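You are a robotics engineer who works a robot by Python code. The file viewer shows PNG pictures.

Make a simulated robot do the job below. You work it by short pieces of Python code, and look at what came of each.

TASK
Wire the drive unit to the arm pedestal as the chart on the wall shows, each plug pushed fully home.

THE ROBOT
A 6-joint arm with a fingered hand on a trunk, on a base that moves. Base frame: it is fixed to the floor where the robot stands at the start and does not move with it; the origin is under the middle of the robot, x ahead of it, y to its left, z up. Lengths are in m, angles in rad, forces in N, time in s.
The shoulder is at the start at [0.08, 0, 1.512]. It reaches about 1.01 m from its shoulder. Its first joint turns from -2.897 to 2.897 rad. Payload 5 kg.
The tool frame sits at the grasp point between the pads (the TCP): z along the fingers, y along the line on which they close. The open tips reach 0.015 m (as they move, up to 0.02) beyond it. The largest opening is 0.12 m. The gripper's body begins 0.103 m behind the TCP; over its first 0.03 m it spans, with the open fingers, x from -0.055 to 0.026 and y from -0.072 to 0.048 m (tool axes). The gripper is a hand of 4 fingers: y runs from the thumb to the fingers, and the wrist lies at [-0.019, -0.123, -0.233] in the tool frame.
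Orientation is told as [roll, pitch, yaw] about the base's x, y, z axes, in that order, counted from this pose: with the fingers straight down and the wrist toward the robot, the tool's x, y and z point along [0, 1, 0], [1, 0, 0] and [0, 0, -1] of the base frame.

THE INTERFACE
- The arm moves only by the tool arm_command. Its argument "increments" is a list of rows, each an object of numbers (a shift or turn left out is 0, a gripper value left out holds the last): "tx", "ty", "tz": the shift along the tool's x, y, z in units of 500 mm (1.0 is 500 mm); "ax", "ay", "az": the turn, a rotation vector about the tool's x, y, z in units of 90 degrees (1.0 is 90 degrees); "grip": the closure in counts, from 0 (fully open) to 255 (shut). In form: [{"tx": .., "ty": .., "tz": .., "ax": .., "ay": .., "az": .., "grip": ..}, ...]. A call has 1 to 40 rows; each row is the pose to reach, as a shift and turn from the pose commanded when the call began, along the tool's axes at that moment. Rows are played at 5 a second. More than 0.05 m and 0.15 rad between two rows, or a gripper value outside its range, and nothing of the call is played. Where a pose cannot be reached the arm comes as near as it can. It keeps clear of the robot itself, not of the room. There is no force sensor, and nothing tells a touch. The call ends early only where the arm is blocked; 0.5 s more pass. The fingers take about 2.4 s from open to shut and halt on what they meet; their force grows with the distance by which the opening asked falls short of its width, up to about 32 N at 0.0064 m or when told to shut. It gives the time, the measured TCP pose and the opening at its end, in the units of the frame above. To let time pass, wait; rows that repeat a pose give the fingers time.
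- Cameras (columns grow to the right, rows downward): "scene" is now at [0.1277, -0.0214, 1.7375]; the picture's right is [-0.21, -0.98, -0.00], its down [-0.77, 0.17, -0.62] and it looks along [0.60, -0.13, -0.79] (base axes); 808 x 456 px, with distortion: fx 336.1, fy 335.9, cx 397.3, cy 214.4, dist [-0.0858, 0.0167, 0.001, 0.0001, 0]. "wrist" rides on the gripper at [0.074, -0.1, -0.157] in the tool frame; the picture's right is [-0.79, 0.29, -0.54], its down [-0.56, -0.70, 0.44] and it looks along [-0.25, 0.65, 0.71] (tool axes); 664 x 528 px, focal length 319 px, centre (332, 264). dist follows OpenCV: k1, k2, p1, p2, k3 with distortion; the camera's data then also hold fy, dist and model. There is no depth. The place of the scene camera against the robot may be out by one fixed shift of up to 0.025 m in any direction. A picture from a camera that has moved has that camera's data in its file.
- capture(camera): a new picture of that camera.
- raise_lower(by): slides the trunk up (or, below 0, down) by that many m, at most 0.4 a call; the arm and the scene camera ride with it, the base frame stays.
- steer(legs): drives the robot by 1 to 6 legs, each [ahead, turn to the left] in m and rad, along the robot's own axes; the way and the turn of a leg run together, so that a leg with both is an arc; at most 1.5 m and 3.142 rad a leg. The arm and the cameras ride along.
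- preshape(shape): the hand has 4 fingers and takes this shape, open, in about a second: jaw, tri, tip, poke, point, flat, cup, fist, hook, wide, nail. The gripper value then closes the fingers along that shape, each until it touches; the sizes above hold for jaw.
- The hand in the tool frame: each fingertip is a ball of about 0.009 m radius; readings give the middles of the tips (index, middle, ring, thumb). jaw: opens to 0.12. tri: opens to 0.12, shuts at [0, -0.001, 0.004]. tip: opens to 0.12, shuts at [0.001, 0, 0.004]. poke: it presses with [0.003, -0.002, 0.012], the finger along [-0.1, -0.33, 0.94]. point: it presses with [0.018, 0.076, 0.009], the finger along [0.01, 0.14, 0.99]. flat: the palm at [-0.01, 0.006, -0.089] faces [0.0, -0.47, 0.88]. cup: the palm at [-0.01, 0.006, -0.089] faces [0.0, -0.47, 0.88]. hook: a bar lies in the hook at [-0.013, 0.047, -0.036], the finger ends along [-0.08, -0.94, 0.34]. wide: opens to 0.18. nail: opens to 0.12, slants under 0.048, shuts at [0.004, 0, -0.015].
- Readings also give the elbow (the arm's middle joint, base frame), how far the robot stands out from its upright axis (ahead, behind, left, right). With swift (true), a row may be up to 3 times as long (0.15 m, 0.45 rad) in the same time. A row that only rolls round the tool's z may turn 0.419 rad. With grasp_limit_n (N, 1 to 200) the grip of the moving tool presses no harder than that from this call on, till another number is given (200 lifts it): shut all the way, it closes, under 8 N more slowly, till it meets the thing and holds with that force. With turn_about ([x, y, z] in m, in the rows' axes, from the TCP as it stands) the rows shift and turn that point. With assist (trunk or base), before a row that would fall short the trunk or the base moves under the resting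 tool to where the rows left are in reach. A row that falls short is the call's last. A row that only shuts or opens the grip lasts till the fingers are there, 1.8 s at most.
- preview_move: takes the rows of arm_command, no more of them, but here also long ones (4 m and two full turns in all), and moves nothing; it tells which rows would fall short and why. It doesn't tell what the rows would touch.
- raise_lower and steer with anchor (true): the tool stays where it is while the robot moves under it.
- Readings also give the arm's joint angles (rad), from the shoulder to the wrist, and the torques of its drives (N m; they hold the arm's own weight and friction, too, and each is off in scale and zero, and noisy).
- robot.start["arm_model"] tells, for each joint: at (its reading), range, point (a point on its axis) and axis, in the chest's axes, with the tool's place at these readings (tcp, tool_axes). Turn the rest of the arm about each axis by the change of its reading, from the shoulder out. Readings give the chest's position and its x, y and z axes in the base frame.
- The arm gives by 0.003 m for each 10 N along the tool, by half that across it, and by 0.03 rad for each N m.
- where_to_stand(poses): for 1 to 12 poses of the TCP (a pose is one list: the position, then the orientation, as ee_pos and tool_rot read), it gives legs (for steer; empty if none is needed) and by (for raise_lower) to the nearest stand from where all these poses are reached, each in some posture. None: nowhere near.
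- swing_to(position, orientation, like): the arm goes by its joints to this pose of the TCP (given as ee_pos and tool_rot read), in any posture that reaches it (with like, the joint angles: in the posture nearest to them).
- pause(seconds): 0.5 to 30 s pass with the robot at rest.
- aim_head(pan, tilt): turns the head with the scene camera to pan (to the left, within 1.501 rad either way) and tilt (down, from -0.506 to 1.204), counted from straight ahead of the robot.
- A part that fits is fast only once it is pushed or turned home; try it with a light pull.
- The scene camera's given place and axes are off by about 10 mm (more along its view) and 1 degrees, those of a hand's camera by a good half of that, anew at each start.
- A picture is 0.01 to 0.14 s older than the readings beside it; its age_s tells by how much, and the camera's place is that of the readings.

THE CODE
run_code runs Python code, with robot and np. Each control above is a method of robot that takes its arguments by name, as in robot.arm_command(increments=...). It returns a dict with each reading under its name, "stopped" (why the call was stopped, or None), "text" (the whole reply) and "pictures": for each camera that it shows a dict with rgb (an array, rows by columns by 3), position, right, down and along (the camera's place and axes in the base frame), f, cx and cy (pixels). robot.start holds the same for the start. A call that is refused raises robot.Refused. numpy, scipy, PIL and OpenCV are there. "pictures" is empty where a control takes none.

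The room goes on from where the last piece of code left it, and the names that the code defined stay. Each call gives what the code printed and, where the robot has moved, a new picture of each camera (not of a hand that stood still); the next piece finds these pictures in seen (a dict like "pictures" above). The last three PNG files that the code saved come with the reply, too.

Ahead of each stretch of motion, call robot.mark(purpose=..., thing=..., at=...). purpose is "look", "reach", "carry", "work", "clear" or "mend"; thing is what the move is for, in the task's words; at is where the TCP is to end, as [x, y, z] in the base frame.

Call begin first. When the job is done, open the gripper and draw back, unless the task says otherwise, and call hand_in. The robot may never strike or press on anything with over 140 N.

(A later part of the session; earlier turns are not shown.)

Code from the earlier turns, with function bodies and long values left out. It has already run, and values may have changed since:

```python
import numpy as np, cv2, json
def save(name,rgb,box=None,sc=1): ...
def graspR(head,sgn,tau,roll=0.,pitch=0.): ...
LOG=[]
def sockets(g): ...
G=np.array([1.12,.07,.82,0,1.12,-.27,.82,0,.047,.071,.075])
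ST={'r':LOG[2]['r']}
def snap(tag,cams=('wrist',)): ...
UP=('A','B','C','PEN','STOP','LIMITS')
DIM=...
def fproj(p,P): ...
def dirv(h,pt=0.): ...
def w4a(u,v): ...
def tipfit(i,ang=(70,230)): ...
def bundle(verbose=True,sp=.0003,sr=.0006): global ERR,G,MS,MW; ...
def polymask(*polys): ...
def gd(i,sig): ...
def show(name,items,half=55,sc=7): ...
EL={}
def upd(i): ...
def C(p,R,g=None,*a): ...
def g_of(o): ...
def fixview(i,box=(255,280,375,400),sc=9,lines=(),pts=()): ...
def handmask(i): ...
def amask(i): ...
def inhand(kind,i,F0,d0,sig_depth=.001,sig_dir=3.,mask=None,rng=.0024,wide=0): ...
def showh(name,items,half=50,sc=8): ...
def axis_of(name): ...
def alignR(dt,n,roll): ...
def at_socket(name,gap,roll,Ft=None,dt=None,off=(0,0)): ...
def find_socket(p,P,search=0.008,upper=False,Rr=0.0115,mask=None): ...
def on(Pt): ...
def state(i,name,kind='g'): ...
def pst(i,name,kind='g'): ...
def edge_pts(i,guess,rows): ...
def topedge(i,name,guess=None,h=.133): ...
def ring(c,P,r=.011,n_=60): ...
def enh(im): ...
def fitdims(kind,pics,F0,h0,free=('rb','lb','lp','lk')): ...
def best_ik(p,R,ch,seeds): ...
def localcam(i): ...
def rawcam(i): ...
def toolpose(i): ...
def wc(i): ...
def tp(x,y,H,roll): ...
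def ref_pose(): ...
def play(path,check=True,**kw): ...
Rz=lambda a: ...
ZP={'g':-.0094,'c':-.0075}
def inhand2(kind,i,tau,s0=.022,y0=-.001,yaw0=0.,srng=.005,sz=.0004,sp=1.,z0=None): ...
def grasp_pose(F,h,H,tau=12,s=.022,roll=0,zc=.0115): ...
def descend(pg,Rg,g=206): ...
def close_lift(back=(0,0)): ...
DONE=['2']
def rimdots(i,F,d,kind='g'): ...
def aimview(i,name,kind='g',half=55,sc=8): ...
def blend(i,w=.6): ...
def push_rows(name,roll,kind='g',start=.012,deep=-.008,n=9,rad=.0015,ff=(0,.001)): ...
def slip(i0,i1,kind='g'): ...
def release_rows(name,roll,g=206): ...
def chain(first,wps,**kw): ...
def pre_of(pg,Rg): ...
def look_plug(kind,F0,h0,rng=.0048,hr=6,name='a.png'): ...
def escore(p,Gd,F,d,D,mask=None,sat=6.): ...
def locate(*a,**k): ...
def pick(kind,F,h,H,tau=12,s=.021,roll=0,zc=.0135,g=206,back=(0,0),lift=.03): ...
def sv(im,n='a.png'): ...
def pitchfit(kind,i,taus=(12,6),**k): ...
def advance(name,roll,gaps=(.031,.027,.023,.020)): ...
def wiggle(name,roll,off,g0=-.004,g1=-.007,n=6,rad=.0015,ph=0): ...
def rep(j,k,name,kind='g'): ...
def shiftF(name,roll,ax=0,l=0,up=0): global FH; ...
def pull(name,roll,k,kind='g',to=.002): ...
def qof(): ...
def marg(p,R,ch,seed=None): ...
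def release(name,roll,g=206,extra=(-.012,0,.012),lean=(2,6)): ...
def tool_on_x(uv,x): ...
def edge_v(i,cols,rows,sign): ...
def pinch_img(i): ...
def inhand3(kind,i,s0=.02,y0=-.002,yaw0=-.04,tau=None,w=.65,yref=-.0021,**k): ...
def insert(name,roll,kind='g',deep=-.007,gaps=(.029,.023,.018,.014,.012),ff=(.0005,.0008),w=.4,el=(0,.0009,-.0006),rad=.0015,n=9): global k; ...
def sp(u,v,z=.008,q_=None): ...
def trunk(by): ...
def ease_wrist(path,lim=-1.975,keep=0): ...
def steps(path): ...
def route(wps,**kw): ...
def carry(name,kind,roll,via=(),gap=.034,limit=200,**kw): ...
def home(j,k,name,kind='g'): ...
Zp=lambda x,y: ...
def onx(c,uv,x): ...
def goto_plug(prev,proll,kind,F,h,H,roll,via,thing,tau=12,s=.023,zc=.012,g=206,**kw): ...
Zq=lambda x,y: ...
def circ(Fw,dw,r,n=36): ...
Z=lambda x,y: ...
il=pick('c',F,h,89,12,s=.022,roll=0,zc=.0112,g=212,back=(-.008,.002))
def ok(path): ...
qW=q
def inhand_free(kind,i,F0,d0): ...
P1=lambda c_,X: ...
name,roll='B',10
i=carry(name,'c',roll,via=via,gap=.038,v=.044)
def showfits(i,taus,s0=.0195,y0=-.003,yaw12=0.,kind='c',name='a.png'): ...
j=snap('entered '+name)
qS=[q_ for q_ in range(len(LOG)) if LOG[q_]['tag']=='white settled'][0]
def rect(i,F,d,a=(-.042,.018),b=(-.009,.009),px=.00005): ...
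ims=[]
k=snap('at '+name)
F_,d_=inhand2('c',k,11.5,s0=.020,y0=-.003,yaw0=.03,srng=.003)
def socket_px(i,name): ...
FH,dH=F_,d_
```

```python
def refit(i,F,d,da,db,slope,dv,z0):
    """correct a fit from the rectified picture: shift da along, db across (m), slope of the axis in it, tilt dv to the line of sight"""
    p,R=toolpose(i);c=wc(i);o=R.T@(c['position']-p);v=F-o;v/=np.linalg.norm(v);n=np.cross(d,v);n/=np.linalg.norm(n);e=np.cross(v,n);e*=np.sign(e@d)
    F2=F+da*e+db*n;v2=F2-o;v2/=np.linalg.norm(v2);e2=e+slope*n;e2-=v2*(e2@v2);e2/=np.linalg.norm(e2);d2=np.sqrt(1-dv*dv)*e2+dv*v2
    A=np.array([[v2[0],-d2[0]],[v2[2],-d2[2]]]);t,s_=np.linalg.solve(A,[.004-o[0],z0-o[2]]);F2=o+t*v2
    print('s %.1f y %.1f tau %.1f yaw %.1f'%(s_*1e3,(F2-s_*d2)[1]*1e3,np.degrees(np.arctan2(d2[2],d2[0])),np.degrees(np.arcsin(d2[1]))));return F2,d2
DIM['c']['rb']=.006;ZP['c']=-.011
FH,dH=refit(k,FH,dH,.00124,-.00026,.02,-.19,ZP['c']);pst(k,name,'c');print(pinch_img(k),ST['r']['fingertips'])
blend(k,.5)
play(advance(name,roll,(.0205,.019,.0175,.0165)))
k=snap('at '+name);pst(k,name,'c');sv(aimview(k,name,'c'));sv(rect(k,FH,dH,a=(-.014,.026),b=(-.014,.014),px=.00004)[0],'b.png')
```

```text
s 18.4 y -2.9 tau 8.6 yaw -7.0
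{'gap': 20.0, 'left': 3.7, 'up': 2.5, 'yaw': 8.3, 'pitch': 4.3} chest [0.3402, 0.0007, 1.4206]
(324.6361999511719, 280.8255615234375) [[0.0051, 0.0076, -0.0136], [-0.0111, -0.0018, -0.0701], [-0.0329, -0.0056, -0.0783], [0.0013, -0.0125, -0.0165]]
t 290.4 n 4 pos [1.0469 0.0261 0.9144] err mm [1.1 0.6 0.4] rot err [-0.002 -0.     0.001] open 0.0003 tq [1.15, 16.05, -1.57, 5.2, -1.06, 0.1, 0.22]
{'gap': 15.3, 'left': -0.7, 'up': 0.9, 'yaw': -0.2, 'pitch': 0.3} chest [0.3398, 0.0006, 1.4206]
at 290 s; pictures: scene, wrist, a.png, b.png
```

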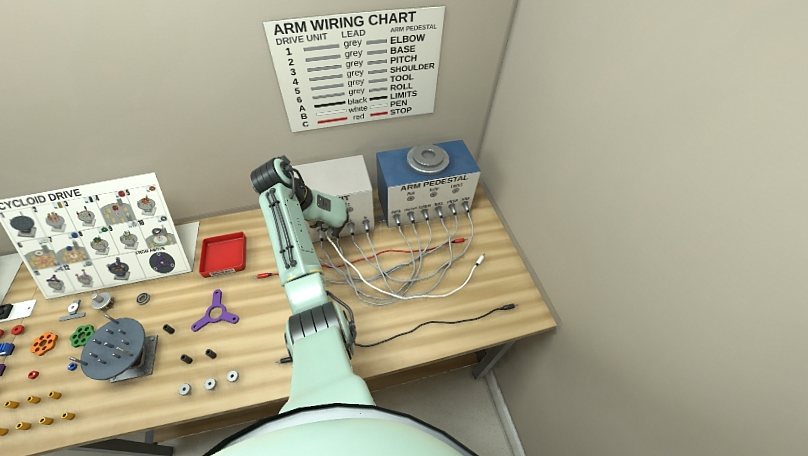

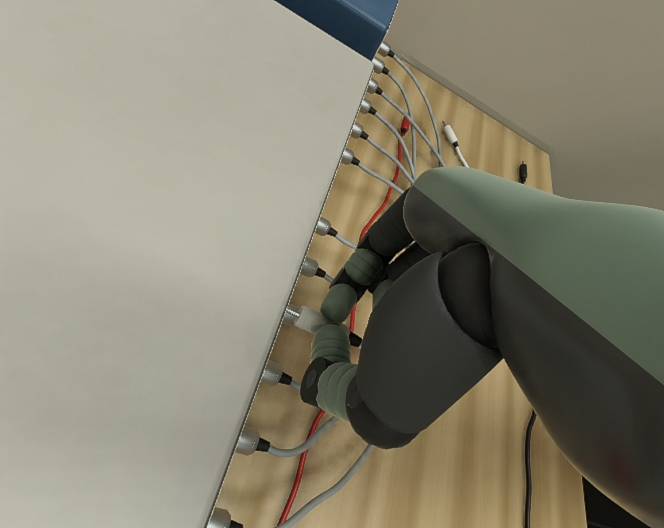

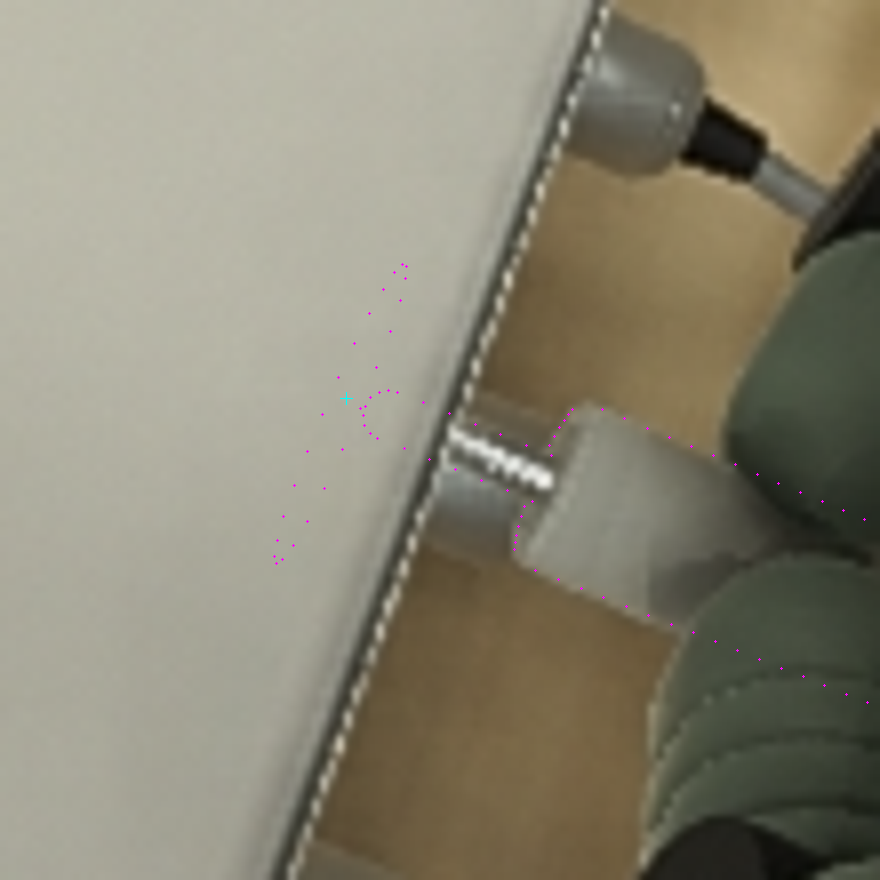

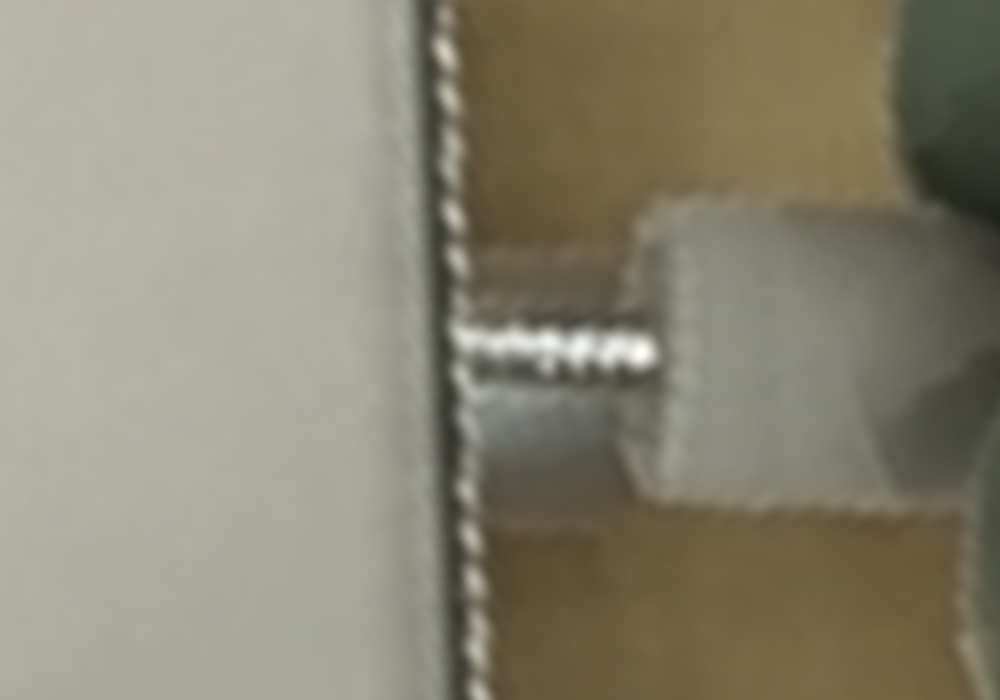

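```python
FH,dH=refit(k,FH,dH,.0002,0,-.03,-.18,ZP['c']);pst(k,name,'c');blend(k,.6)
robot.mark(purpose="work",thing="push the plug into socket "+name,at=[float(v) for v in at_socket(name,0,roll)[0]])
play([C(*at_socket(name,g_,roll),255) for g_ in (.0155,.014,.0122,.0105)])
j=snap('entered '+name);rep(j,k,name,'c');sv(rect(j,FH,dH,a=(-.034,.016),b=(-.014,.014),px=.00004)[0],'b.png')
```

```text
s 18.6 y -3.5 tau 8.2 yaw -5.3
{'gap': 15.1, 'left': -1.1, 'up': 1.1, 'yaw': -1.9, 'pitch': 0.3} chest [0.3398, 0.0006, 1.4206]
t 291.5 n 4 pos [1.0499 0.0268 0.9151] err mm [-1.   1.6  1.6] rot err [ 0.004 -0.001 -0.001] open 0.0006 tq [0.6, 16.78, -2.01, 4.38, -1.29, 0.49, 0.33]
{'gap': 11.7, 'left': 0.8, 'up': 1.1, 'yaw': -0.2, 'pitch': 0.4} tips moved [[0.7, 0.2, -0.4], [1.3, -1.0, 0.7]] dJ6 0.39
at 292 s; pictures: scene, wrist, b.png
```

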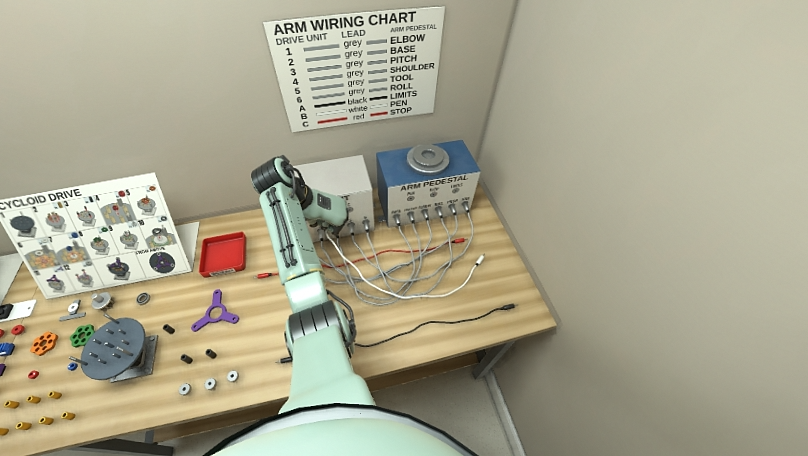

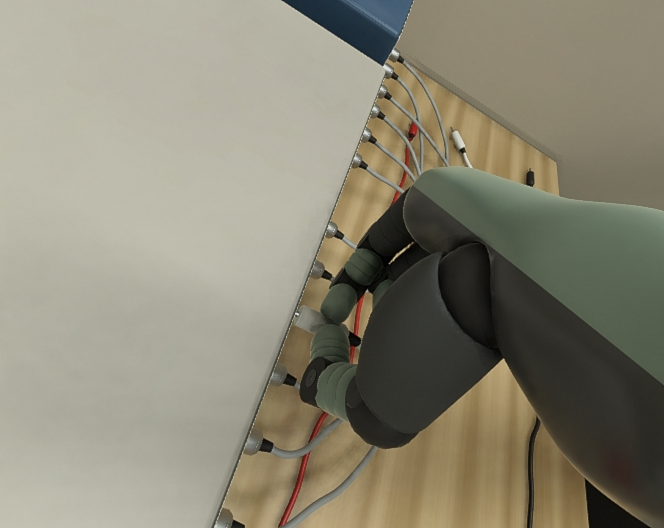

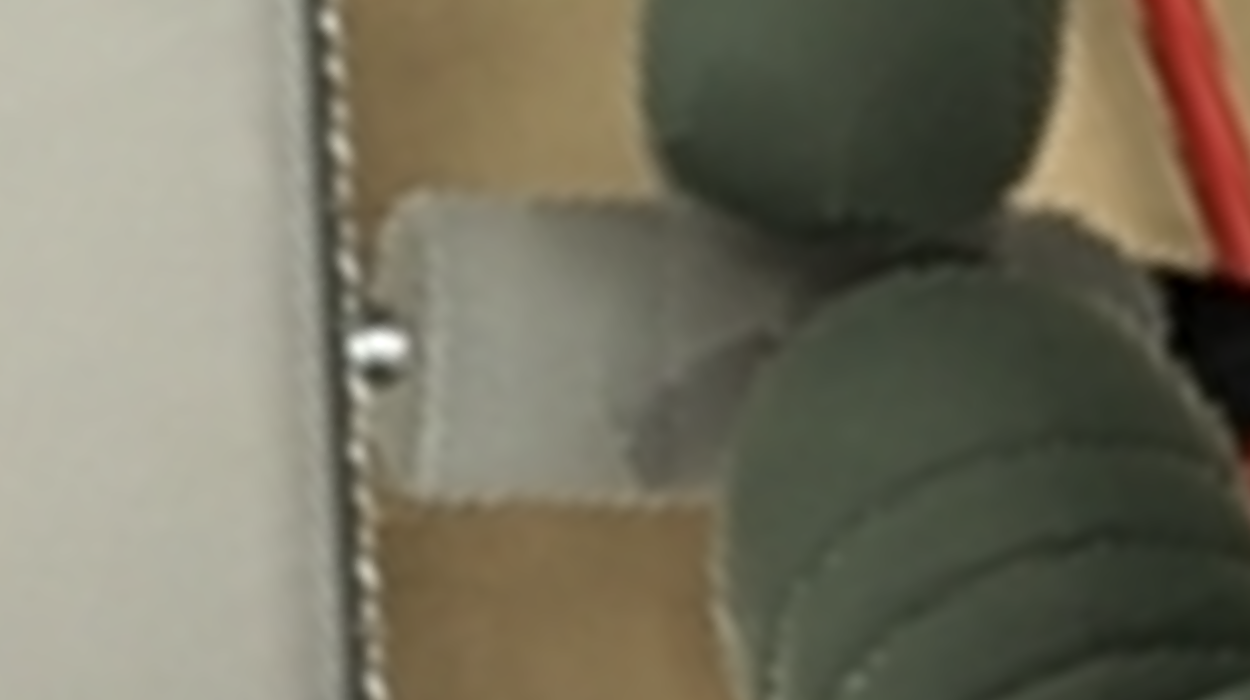

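```python
EL['p']=np.array([0,.0008,.0003])
play([C(*at_socket(name,g_,roll,off=o),255) for g_,o in ((.0085,(0,0)),(.0065,(.001,0)),(.0045,(0,.001)),(.003,(-.0005,0)),(.0015,(.0005,-.0005)),(0,(.001,0)))])
j=snap('entered '+name);rep(j,k,name,'c');sv(rect(j,FH,dH,a=(-.044,.006),b=(-.014,.014),px=.00004)[0],'b.png')
```

```text
t 293.0 n 6 pos [1.058  0.0262 0.914 ] err mm [-3.5  0.2  0.9] rot err [ 0.002 -0.001 -0.003] open 0.0005 tq [0.93, 19.09, -1.75, 5.76, -1.18, 3.38, 0.56]
{'gap': 4.3, 'left': 0.1, 'up': 1.0, 'yaw': -0.4, 'pitch': 0.4} tips moved [[0.7, 0.2, -0.4], [-0.6, -0.2, 0.4]] dJ6 3.28
at 293 s; pictures: scene, wrist, b.png
```

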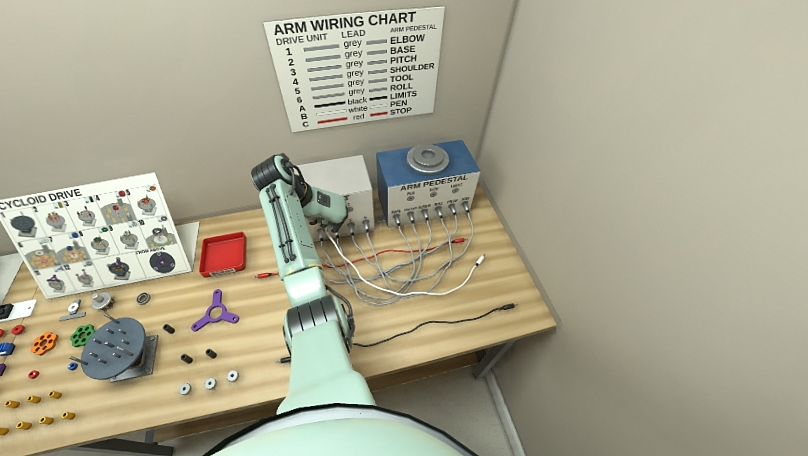

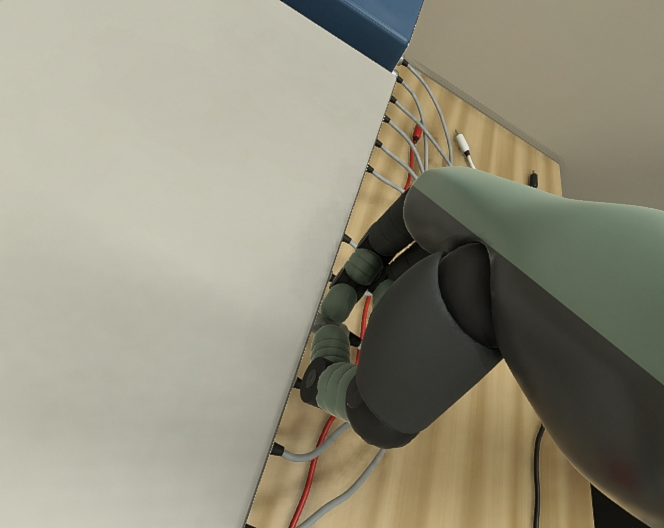

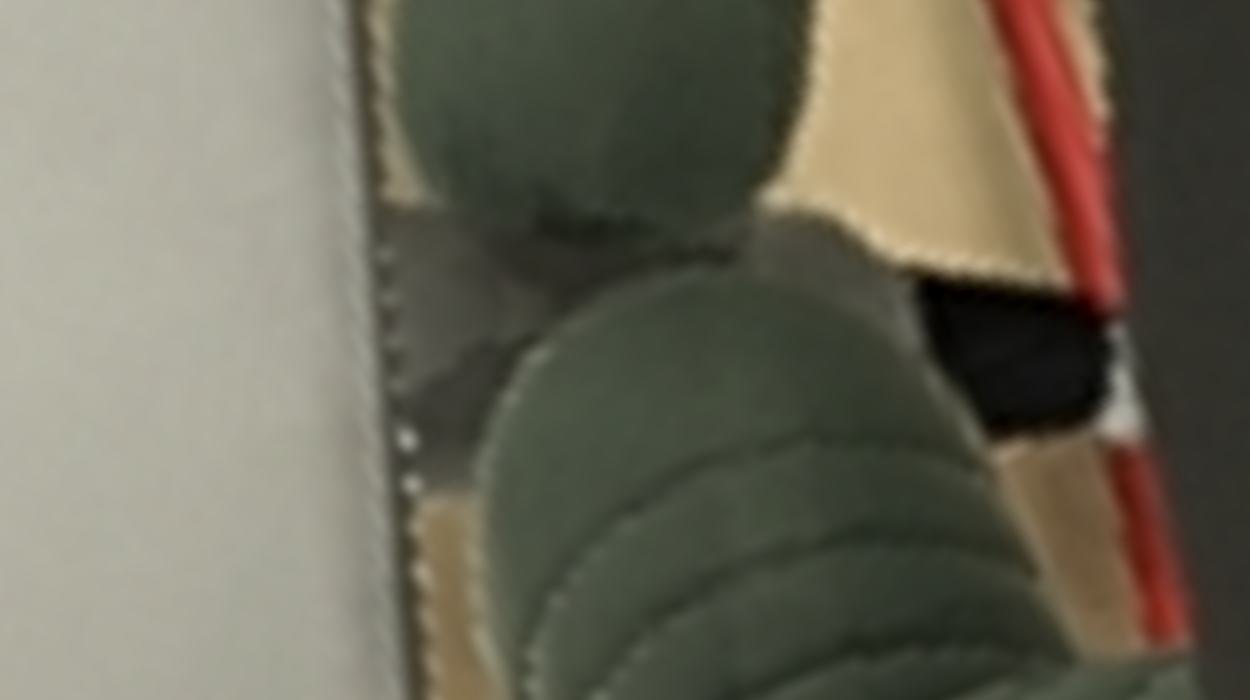

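```python
play(wiggle(name,roll,(.0008,-.0005),g0=-.001,g1=-.005,n=6,rad=.0013))
j=snap('pushed '+name);rep(j,k,name,'c');home(j,k,name,'c');sv(rect(j,FH,dH,a=(-.044,.006),b=(-.014,.014),px=.00004)[0],'b.png')
```

```text
t 294.6 n 6 pos [1.0626 0.0264 0.9135] err mm [-3.9  0.5  0.9] rot err [ 0.003 -0.002 -0.005] open 0.0003 tq [0.63, 18.88, -2.1, 5.59, -1.27, 3.46, 0.6]
{'gap': -1.0, 'left': -0.4, 'up': 0.5, 'yaw': -0.4, 'pitch': 0.5} tips moved [[0.7, 0.2, -0.4], [-0.6, -0.2, 0.4]] dJ6 3.36
unloaded hand gap 0.2 force 13
at 295 s; pictures: scene, wrist, b.png
```

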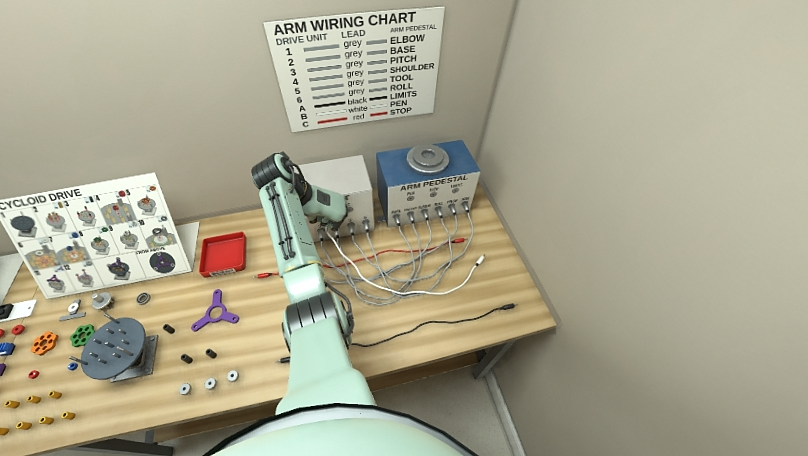

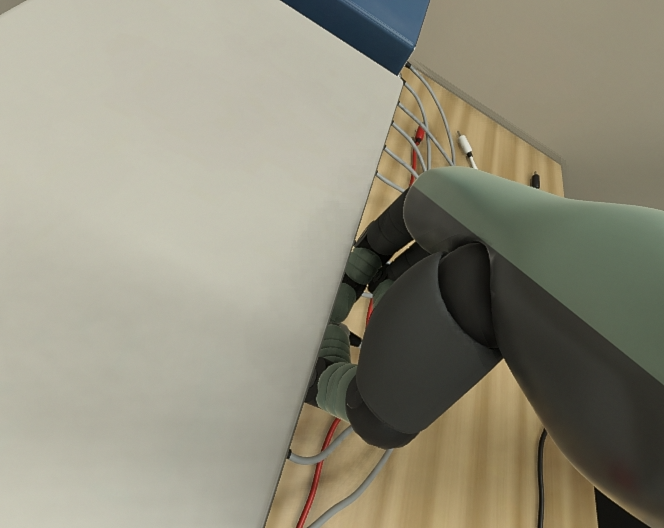

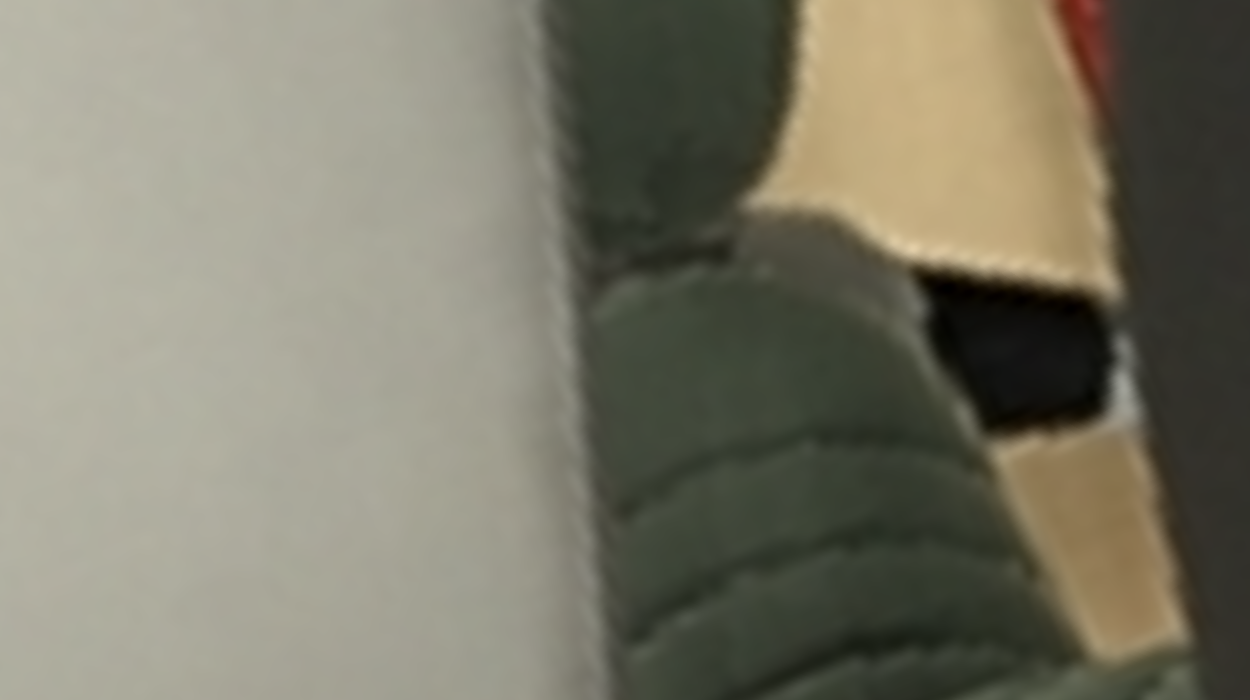

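```python
play([C(*at_socket(name,-.007,roll,off=(.0008,-.0005)),255)]);j=snap('pushed '+name);rep(j,k,name,'c')
j2=pull(name,roll,k,'c',to=.0035)
sv(np.vstack([rect(q_,FH,dH,a=(-.044,.006),b=(-.010,.010),px=.00004)[0] for q_ in (j,j2)]),'b.png')
q=snap('scene',('scene','wrist'));save('c.png',LOG[q]['scene']['rgb'],(440,220,530,310),10)
```

```text
t 295.0 n 1 pos [1.0629 0.0265 0.9135] err mm [-5.6  0.5  0.9] rot err [ 0.001 -0.002 -0.005] open 0.0003 tq [-0.37, 19.92, -1.67, 5.83, -1.04, 4.29, 0.65]
{'gap': -1.3, 'left': -0.2, 'up': 0.5, 'yaw': -0.4, 'pitch': 0.5} tips moved [[0.7, 0.2, -0.4], [-0.6, -0.2, 0.4]] dJ6 4.19
t 295.9 n 3 pos [1.0614 0.0262 0.9154] err mm [3.4 1.2 2.3] rot err [ 0.002 -0.008  0.001] open 0.0001 tq [1.5, 12.7, -1.92, 3.54, -1.52, -3.31, 0.16]
{'gap': 0.5, 'left': 0.8, 'up': 1.4, 'yaw': -0.1, 'pitch': 0.6} tips moved [[0.7, 0.2, -0.4], [1.6, -1.3, 0.0]] dJ6 -3.41
at 296 s; pictures: scene, wrist, b.png, c.png
```

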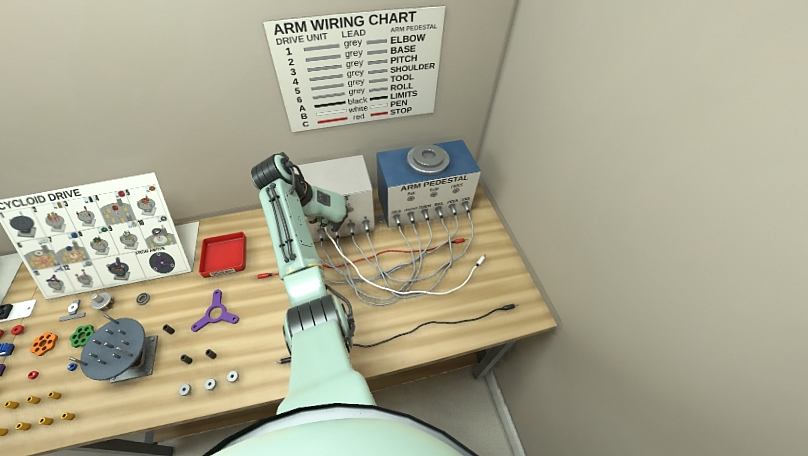

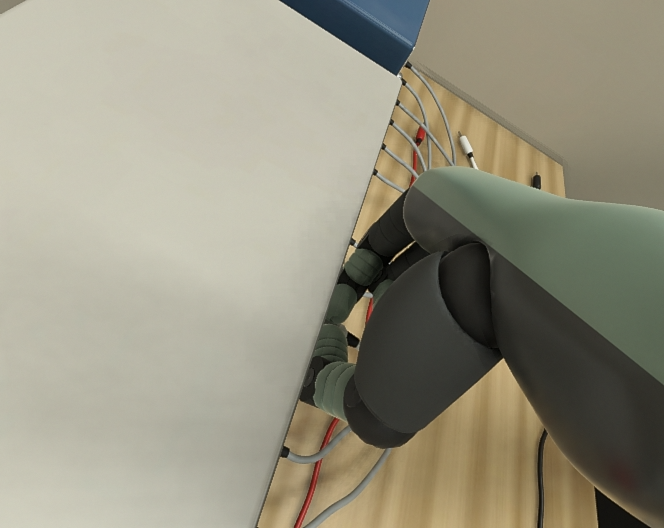

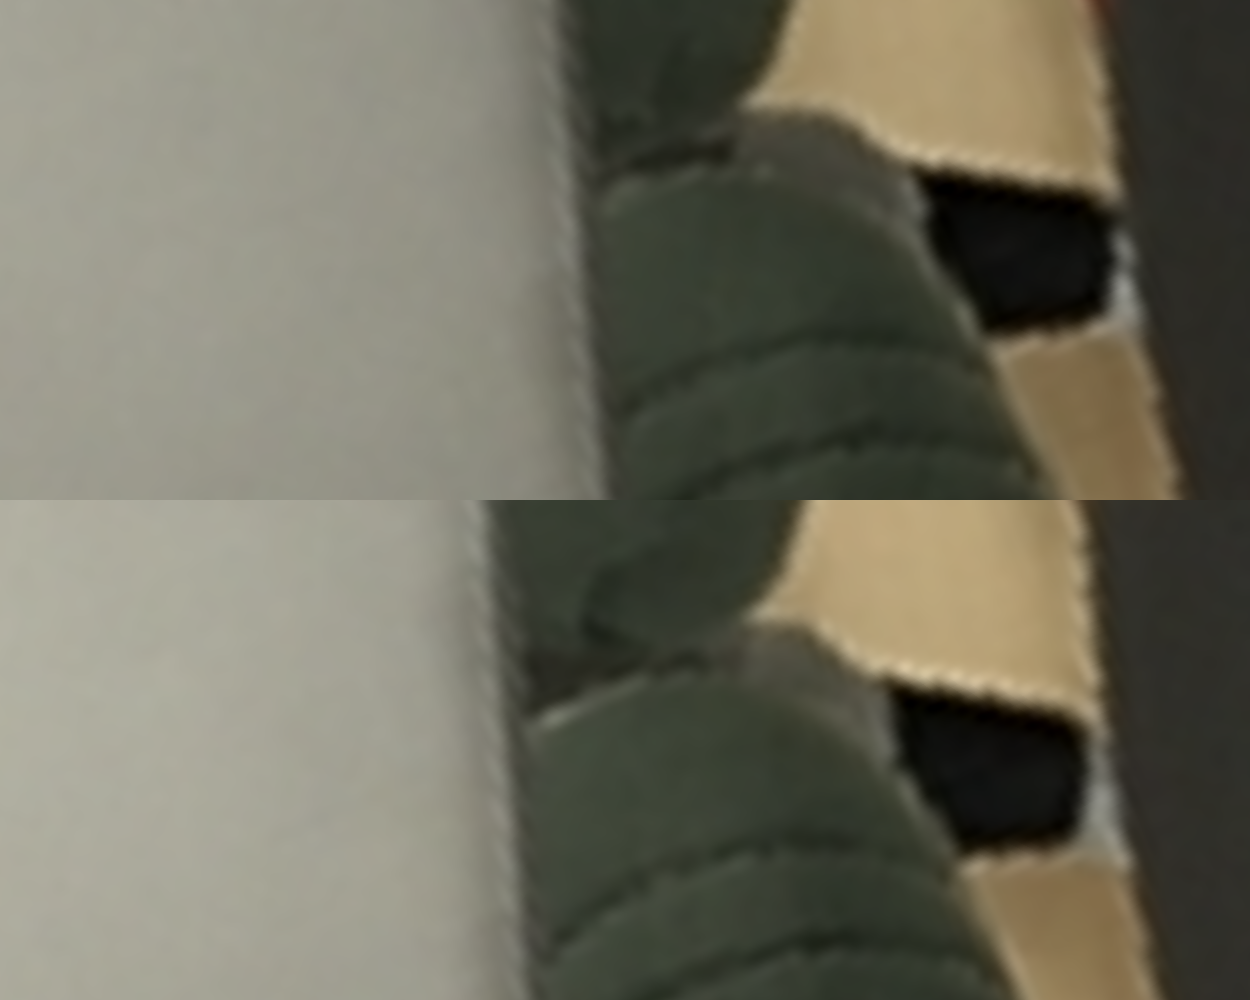

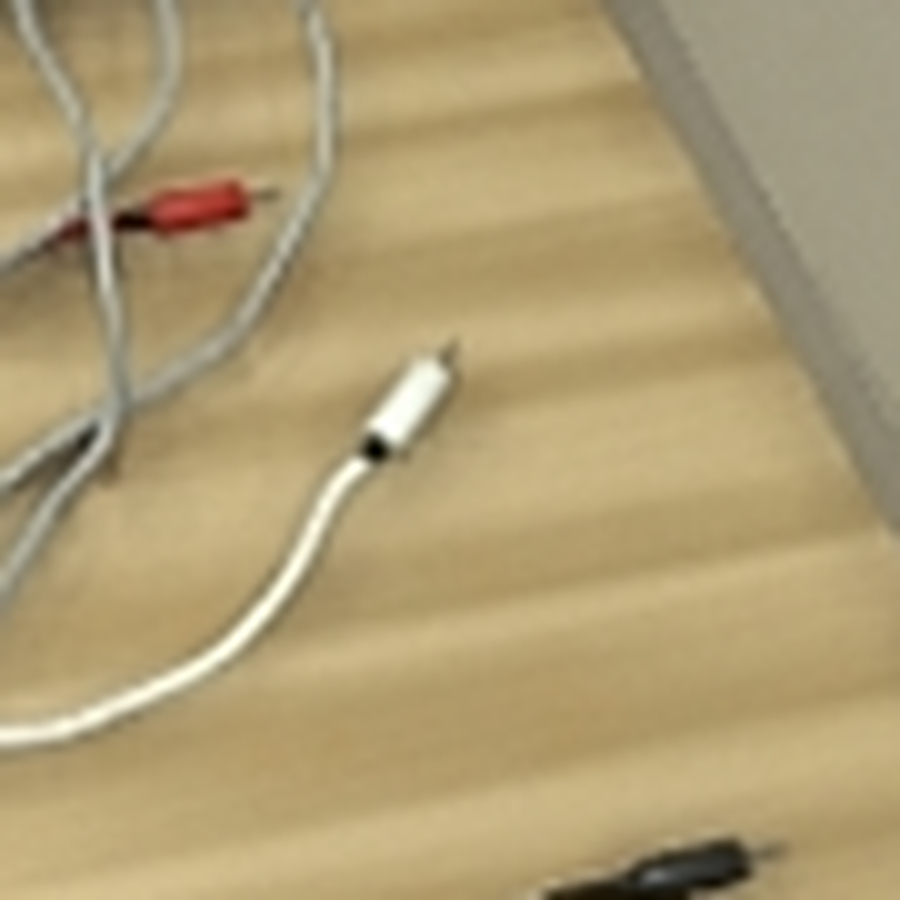

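```python
DONE.append('B');ZP['c']=-.0105
A,B=sp(440+36.8-.45,220+45.5-.45,.006,q),sp(440+45.8-.45,220+34.2-.45,.006,q);hh=np.arctan2(*(B-A)[1::-1]);print(A,B,np.degrees(hh),np.linalg.norm(B-A))
Fw=A+.040*dirv(hh)
F,h=goto_plug('B',10,'c',Fw,hh,np.degrees(hh),2,[((-.05,-.012,.0),graspR(-6,1,15,9)),([.92,-.22,.915],graspR(-25,1,14,5))],"other plug of the white lead",g=212,zc=.0112,s=.024,v=.046)
```

```text
[ 0.8945 -0.3781  0.8063] [ 0.9251 -0.4192  0.8063] -53.367202875179345 0.051218082529049754
t 298.4 n 5 pos [1.0445 0.0251 0.9464] err mm [-1.6  1.6  0.5] rot err [-0.002 -0.004 -0.   ] open 0.0238 tq [0.78, 15.42, -2.01, 4.19, -1.07, 0.44, 0.3]
t 301.6 n 14 pos [ 0.8968 -0.3847  0.833 ] err mm [-2.7  0.4 -1.1] rot err [-0.003  0.004  0.002] open 0.0199 tq [0.52, 15.14, -1.68, 4.68, -1.58, -0.49, 0.23]
plug [ 0.9162 -0.4087  0.8063] -52.8 39.4 0 sockets
at 302 s; pictures: scene, wrist, a.png
```

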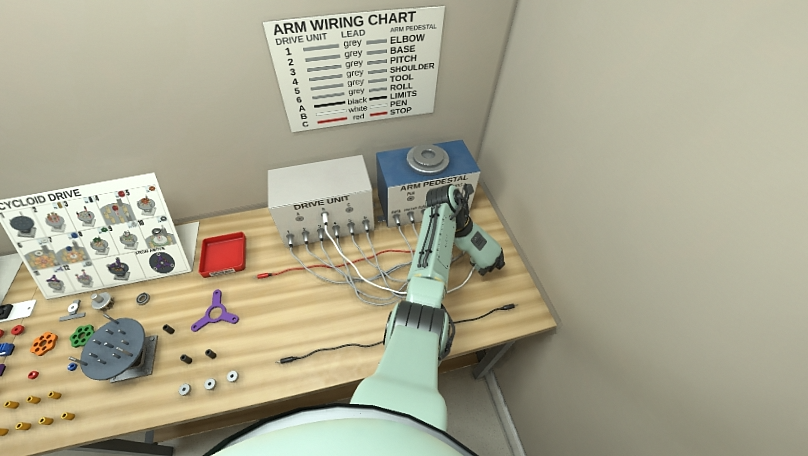

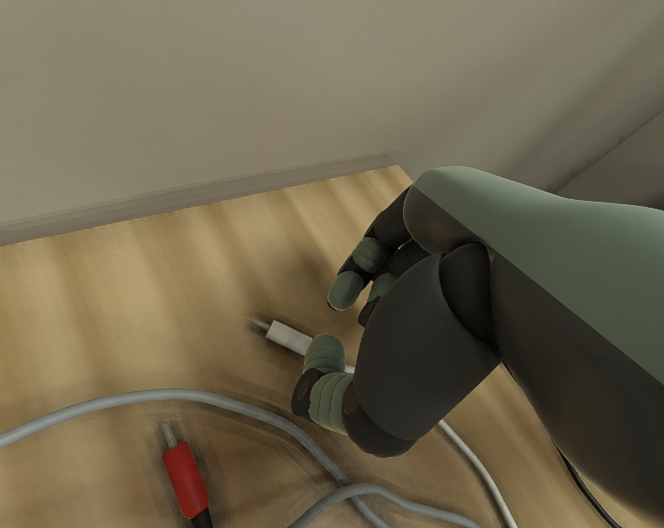

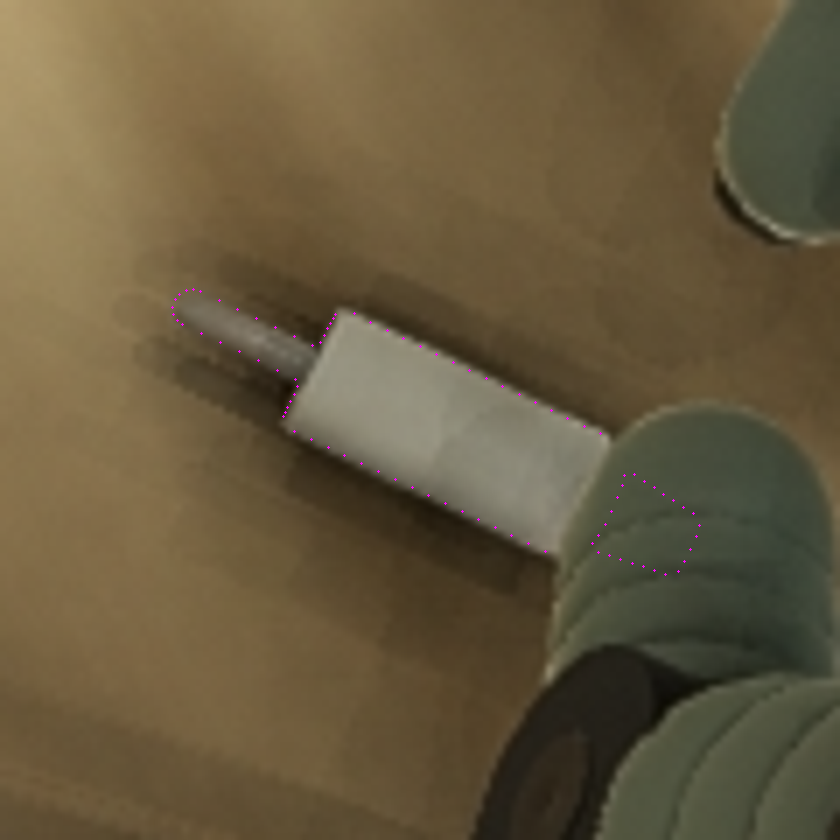

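```python
EL['p']=np.array([-.0015,.0003,.0005])
il=pick('c',F,h,-53,11,s=.0235,roll=2,zc=.0112,g=212,back=(0,.004))
FH,dH=inhand2('c',il,11,s0=.021,y0=-.0035)
if ST['r']['opening']>.001 and .016<np.linalg.norm(FH-[.004,-.003,-.0105])<.026:
    name,roll='PEN',10
    EL['p']=np.array([0,.0005,-.0003])
    pe,Re=at_socket(name,.038,roll);print(pe)
    i=carry(name,'c',roll,gap=.038,via=[([.912,-.36,.87],graspR(-42,1,12,4)),([.96,-.265,.915],graspR(-14,1,12,9))])
    FH,dH=inhand2('c',i,11,s0=.021,y0=-.0035);pst(i,name,'c');sv(aimview(i,name,'c'));print(pinch_img(i))
    def rectg(i,F,d,a=(-.014,.026),b=(-.012,.012),px=.00004):
        im,dv=rect(i,F,d,a,b,px);x0=int(a[1]/px);y0=int(-b[0]/px);im=im.copy();im[::6,x0]=(255,0,255)
        for o in (0,-.006,.006): im[int(y0+o/px),::12]=(255,0,255)
        print('model dv %.3f; origin px'%dv,x0,y0);return im
    sv(np.vstack([rectg(il,*inhand2('c',il,11,s0=.021,y0=-.0035)),rectg(i,FH,dH)]),'b.png')
```

```text
t 303.0 n 6 pos [ 0.9031 -0.3895  0.7953] err mm [-0.2  0.4  0.7] rot err [-0.001 -0.003 -0.002] open 0.0199 tq [0.46, 15.84, -2.11, 4.63, -1.47, -0.6, 0.25]
down off [ 1.1  0.8 -0.7]
t 305.0 n 5 pos [ 0.9039 -0.3858  0.825 ] err mm [0.6 0.1 0.4] rot err [-0.001 -0.003 -0.002] open 0.0049 tq [0.5, 16.16, -1.81, 4.23, -1.47, -0.7, 0.35]
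in hand: s 21.6 y -2.0 yaw -3.2 dz 0.0 dpitch -0.2 score 36.6
[ 1.0259 -0.2234  0.9141]
t 307.6 n 10 pos [ 1.0282 -0.2239  0.9137] err mm [ 2.3  0.  -0.7] rot err [-0.003 -0.002  0.004] open 0.0029 tq [0.82, 15.6, -1.65, 4.82, -1.03, 0.88, 0.29]
{}
local [0. 0. 0. 0. 0. 0.] [0.0056, 0.0106, -0.0133] [0.0035, -0.013, -0.0176]
in hand: s 21.8 y -1.3 yaw -2.1 dz 0.1 dpitch -0.1 score 37.9
{'gap': 37.1, 'left': -0.5, 'up': -0.7, 'yaw': -0.7, 'pitch': -0.4} chest [0.3411, 0.0007, 1.4203]
(322.01434326171875, 279.13433837890625)
in hand: s 21.6 y -2.0 yaw -3.2 dz 0.0 dpitch -0.2 score 36.6
model dv -0.106; origin px 649 300
model dv -0.094; origin px 649 300
at 308 s; pictures: scene, wrist, a.png, b.png
```

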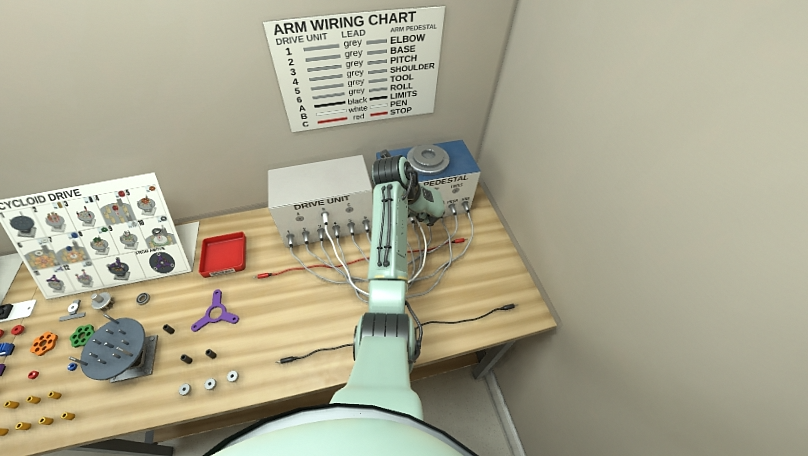

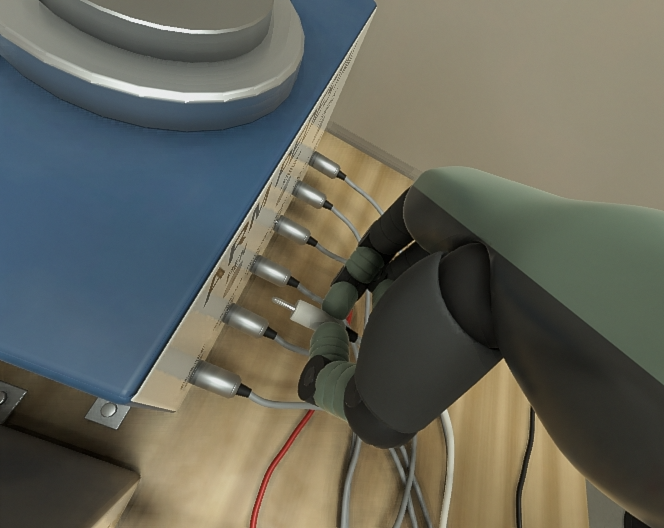

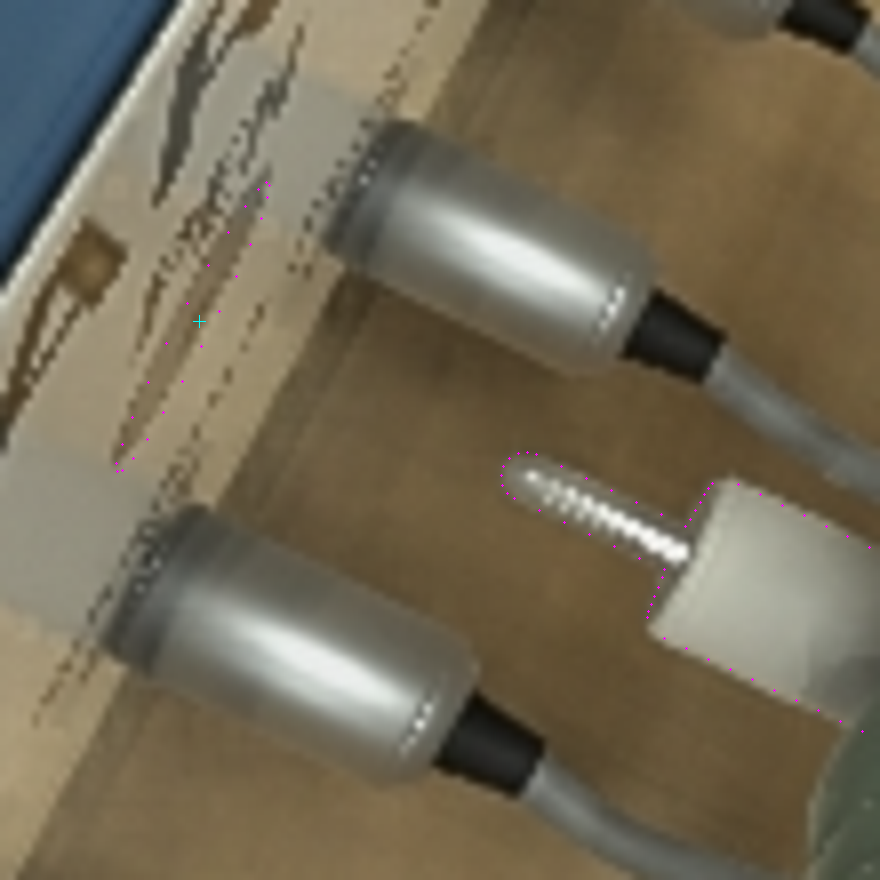

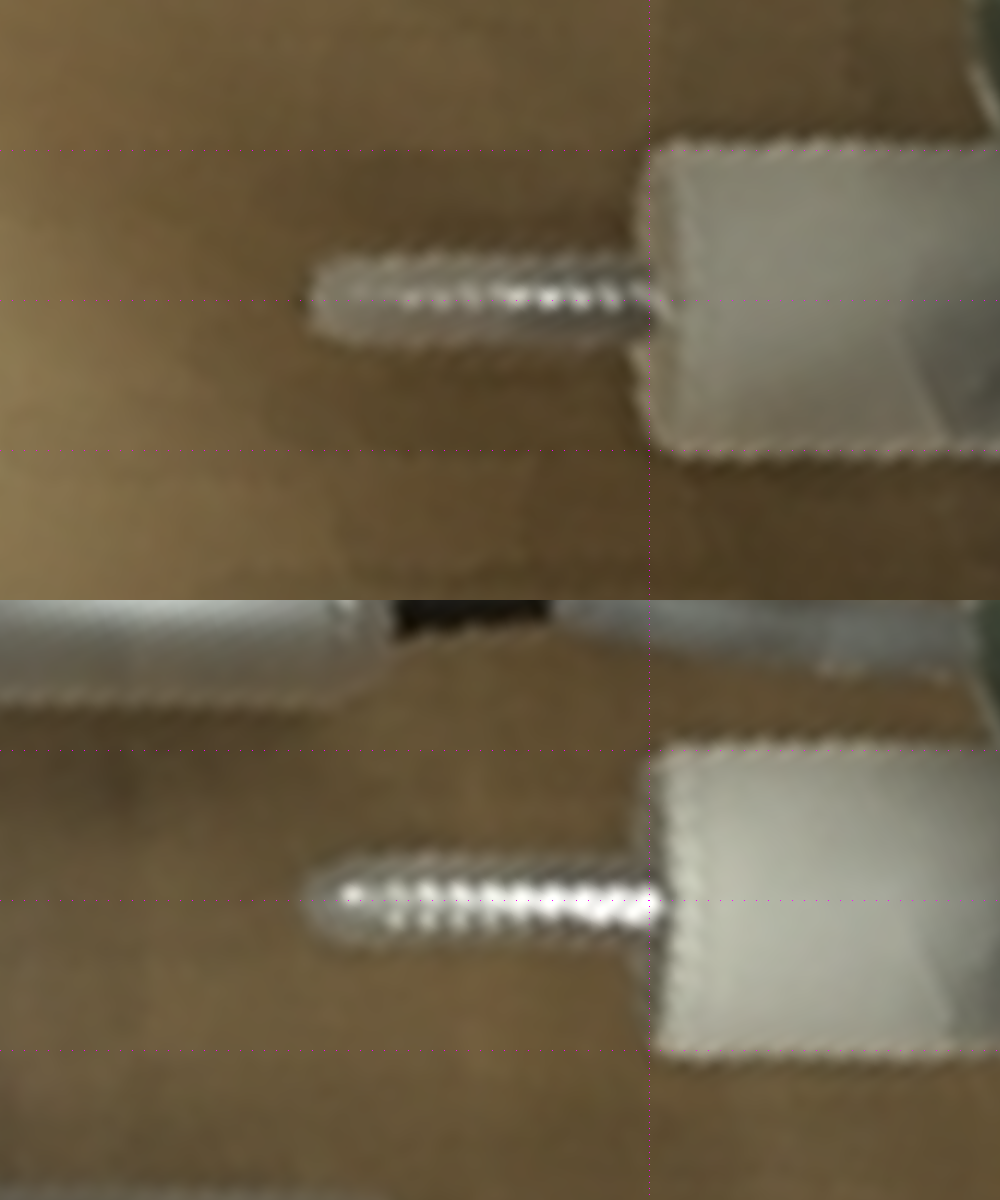

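```python
FH,dH=refit(i,FH,dH,-.0001,0,0,-.125,-.0117)
def enter(name,roll,el=(0,.0007,-.0003),gaps=(.033,.027,.022,.019,.0172)):
    global k
    robot.mark(purpose="work",thing="push the plug into socket "+name,at=[float(v) for v in at_socket(name,0,roll)[0]])
    EL['p']=.3*EL['p']+.7*np.array(el)
    play(advance(name,roll,gaps));k=snap('at '+name);pst(k,name,'c');blend(k,.45)
    play([C(*at_socket(name,g_,roll),255) for g_ in (.0155,.0138,.012,.0103)])
    j=snap('entered '+name);rep(j,k,name,'c');return j
def seat(name,roll,deep=-.0065,ff=(.001,0)):
    play([C(*at_socket(name,g_,roll,off=o),255) for g_,o in ((.008,(0,0)),(.0055,(.0008,0)),(.003,(0,.0008)))]+wiggle(name,roll,ff,g0=.002,g1=deep,n=8,rad=.0013,ph=np.pi/2))
    j=snap('pushed '+name);rep(j,k,name,'c');return j
j=enter(name,roll)
sv(np.vstack([rectg(q_,FH,dH,a=(-.034,.022),b=(-.010,.010)) for q_ in (k,j)]),'b.png')
```

```text
s 22.1 y -2.0 tau 9.4 yaw -3.1
t 308.8 n 5 pos [ 1.0459 -0.2228  0.9152] err mm [-0.   0.9  1.9] rot err [-0.001 -0.003  0.002] open 0.0024 tq [0.42, 15.79, -1.84, 5.25, -0.91, 0.58, 0.31]
{'gap': 18.0, 'left': 0.2, 'up': 2.1, 'yaw': -0.1, 'pitch': 0.1} chest [0.3412, 0.0008, 1.4203]
t 309.9 n 4 pos [ 1.0526 -0.2223  0.9129] err mm [-0.6  1.4  0.5] rot err [-0.001 -0.005  0.001] open 0.0024 tq [-0.41, 16.64, -2.13, 5.32, -0.78, 1.25, 0.32]
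{'gap': 11.2, 'left': -0.5, 'up': -0.1, 'yaw': -0.1, 'pitch': 0.1} tips moved [[0.0, 0.0, 0.0], [0.0, 0.0, 0.0]] dJ6 0.67
model dv -0.125; origin px 549 249
model dv -0.125; origin px 549 249
at 310 s; pictures: scene, wrist, b.png
```

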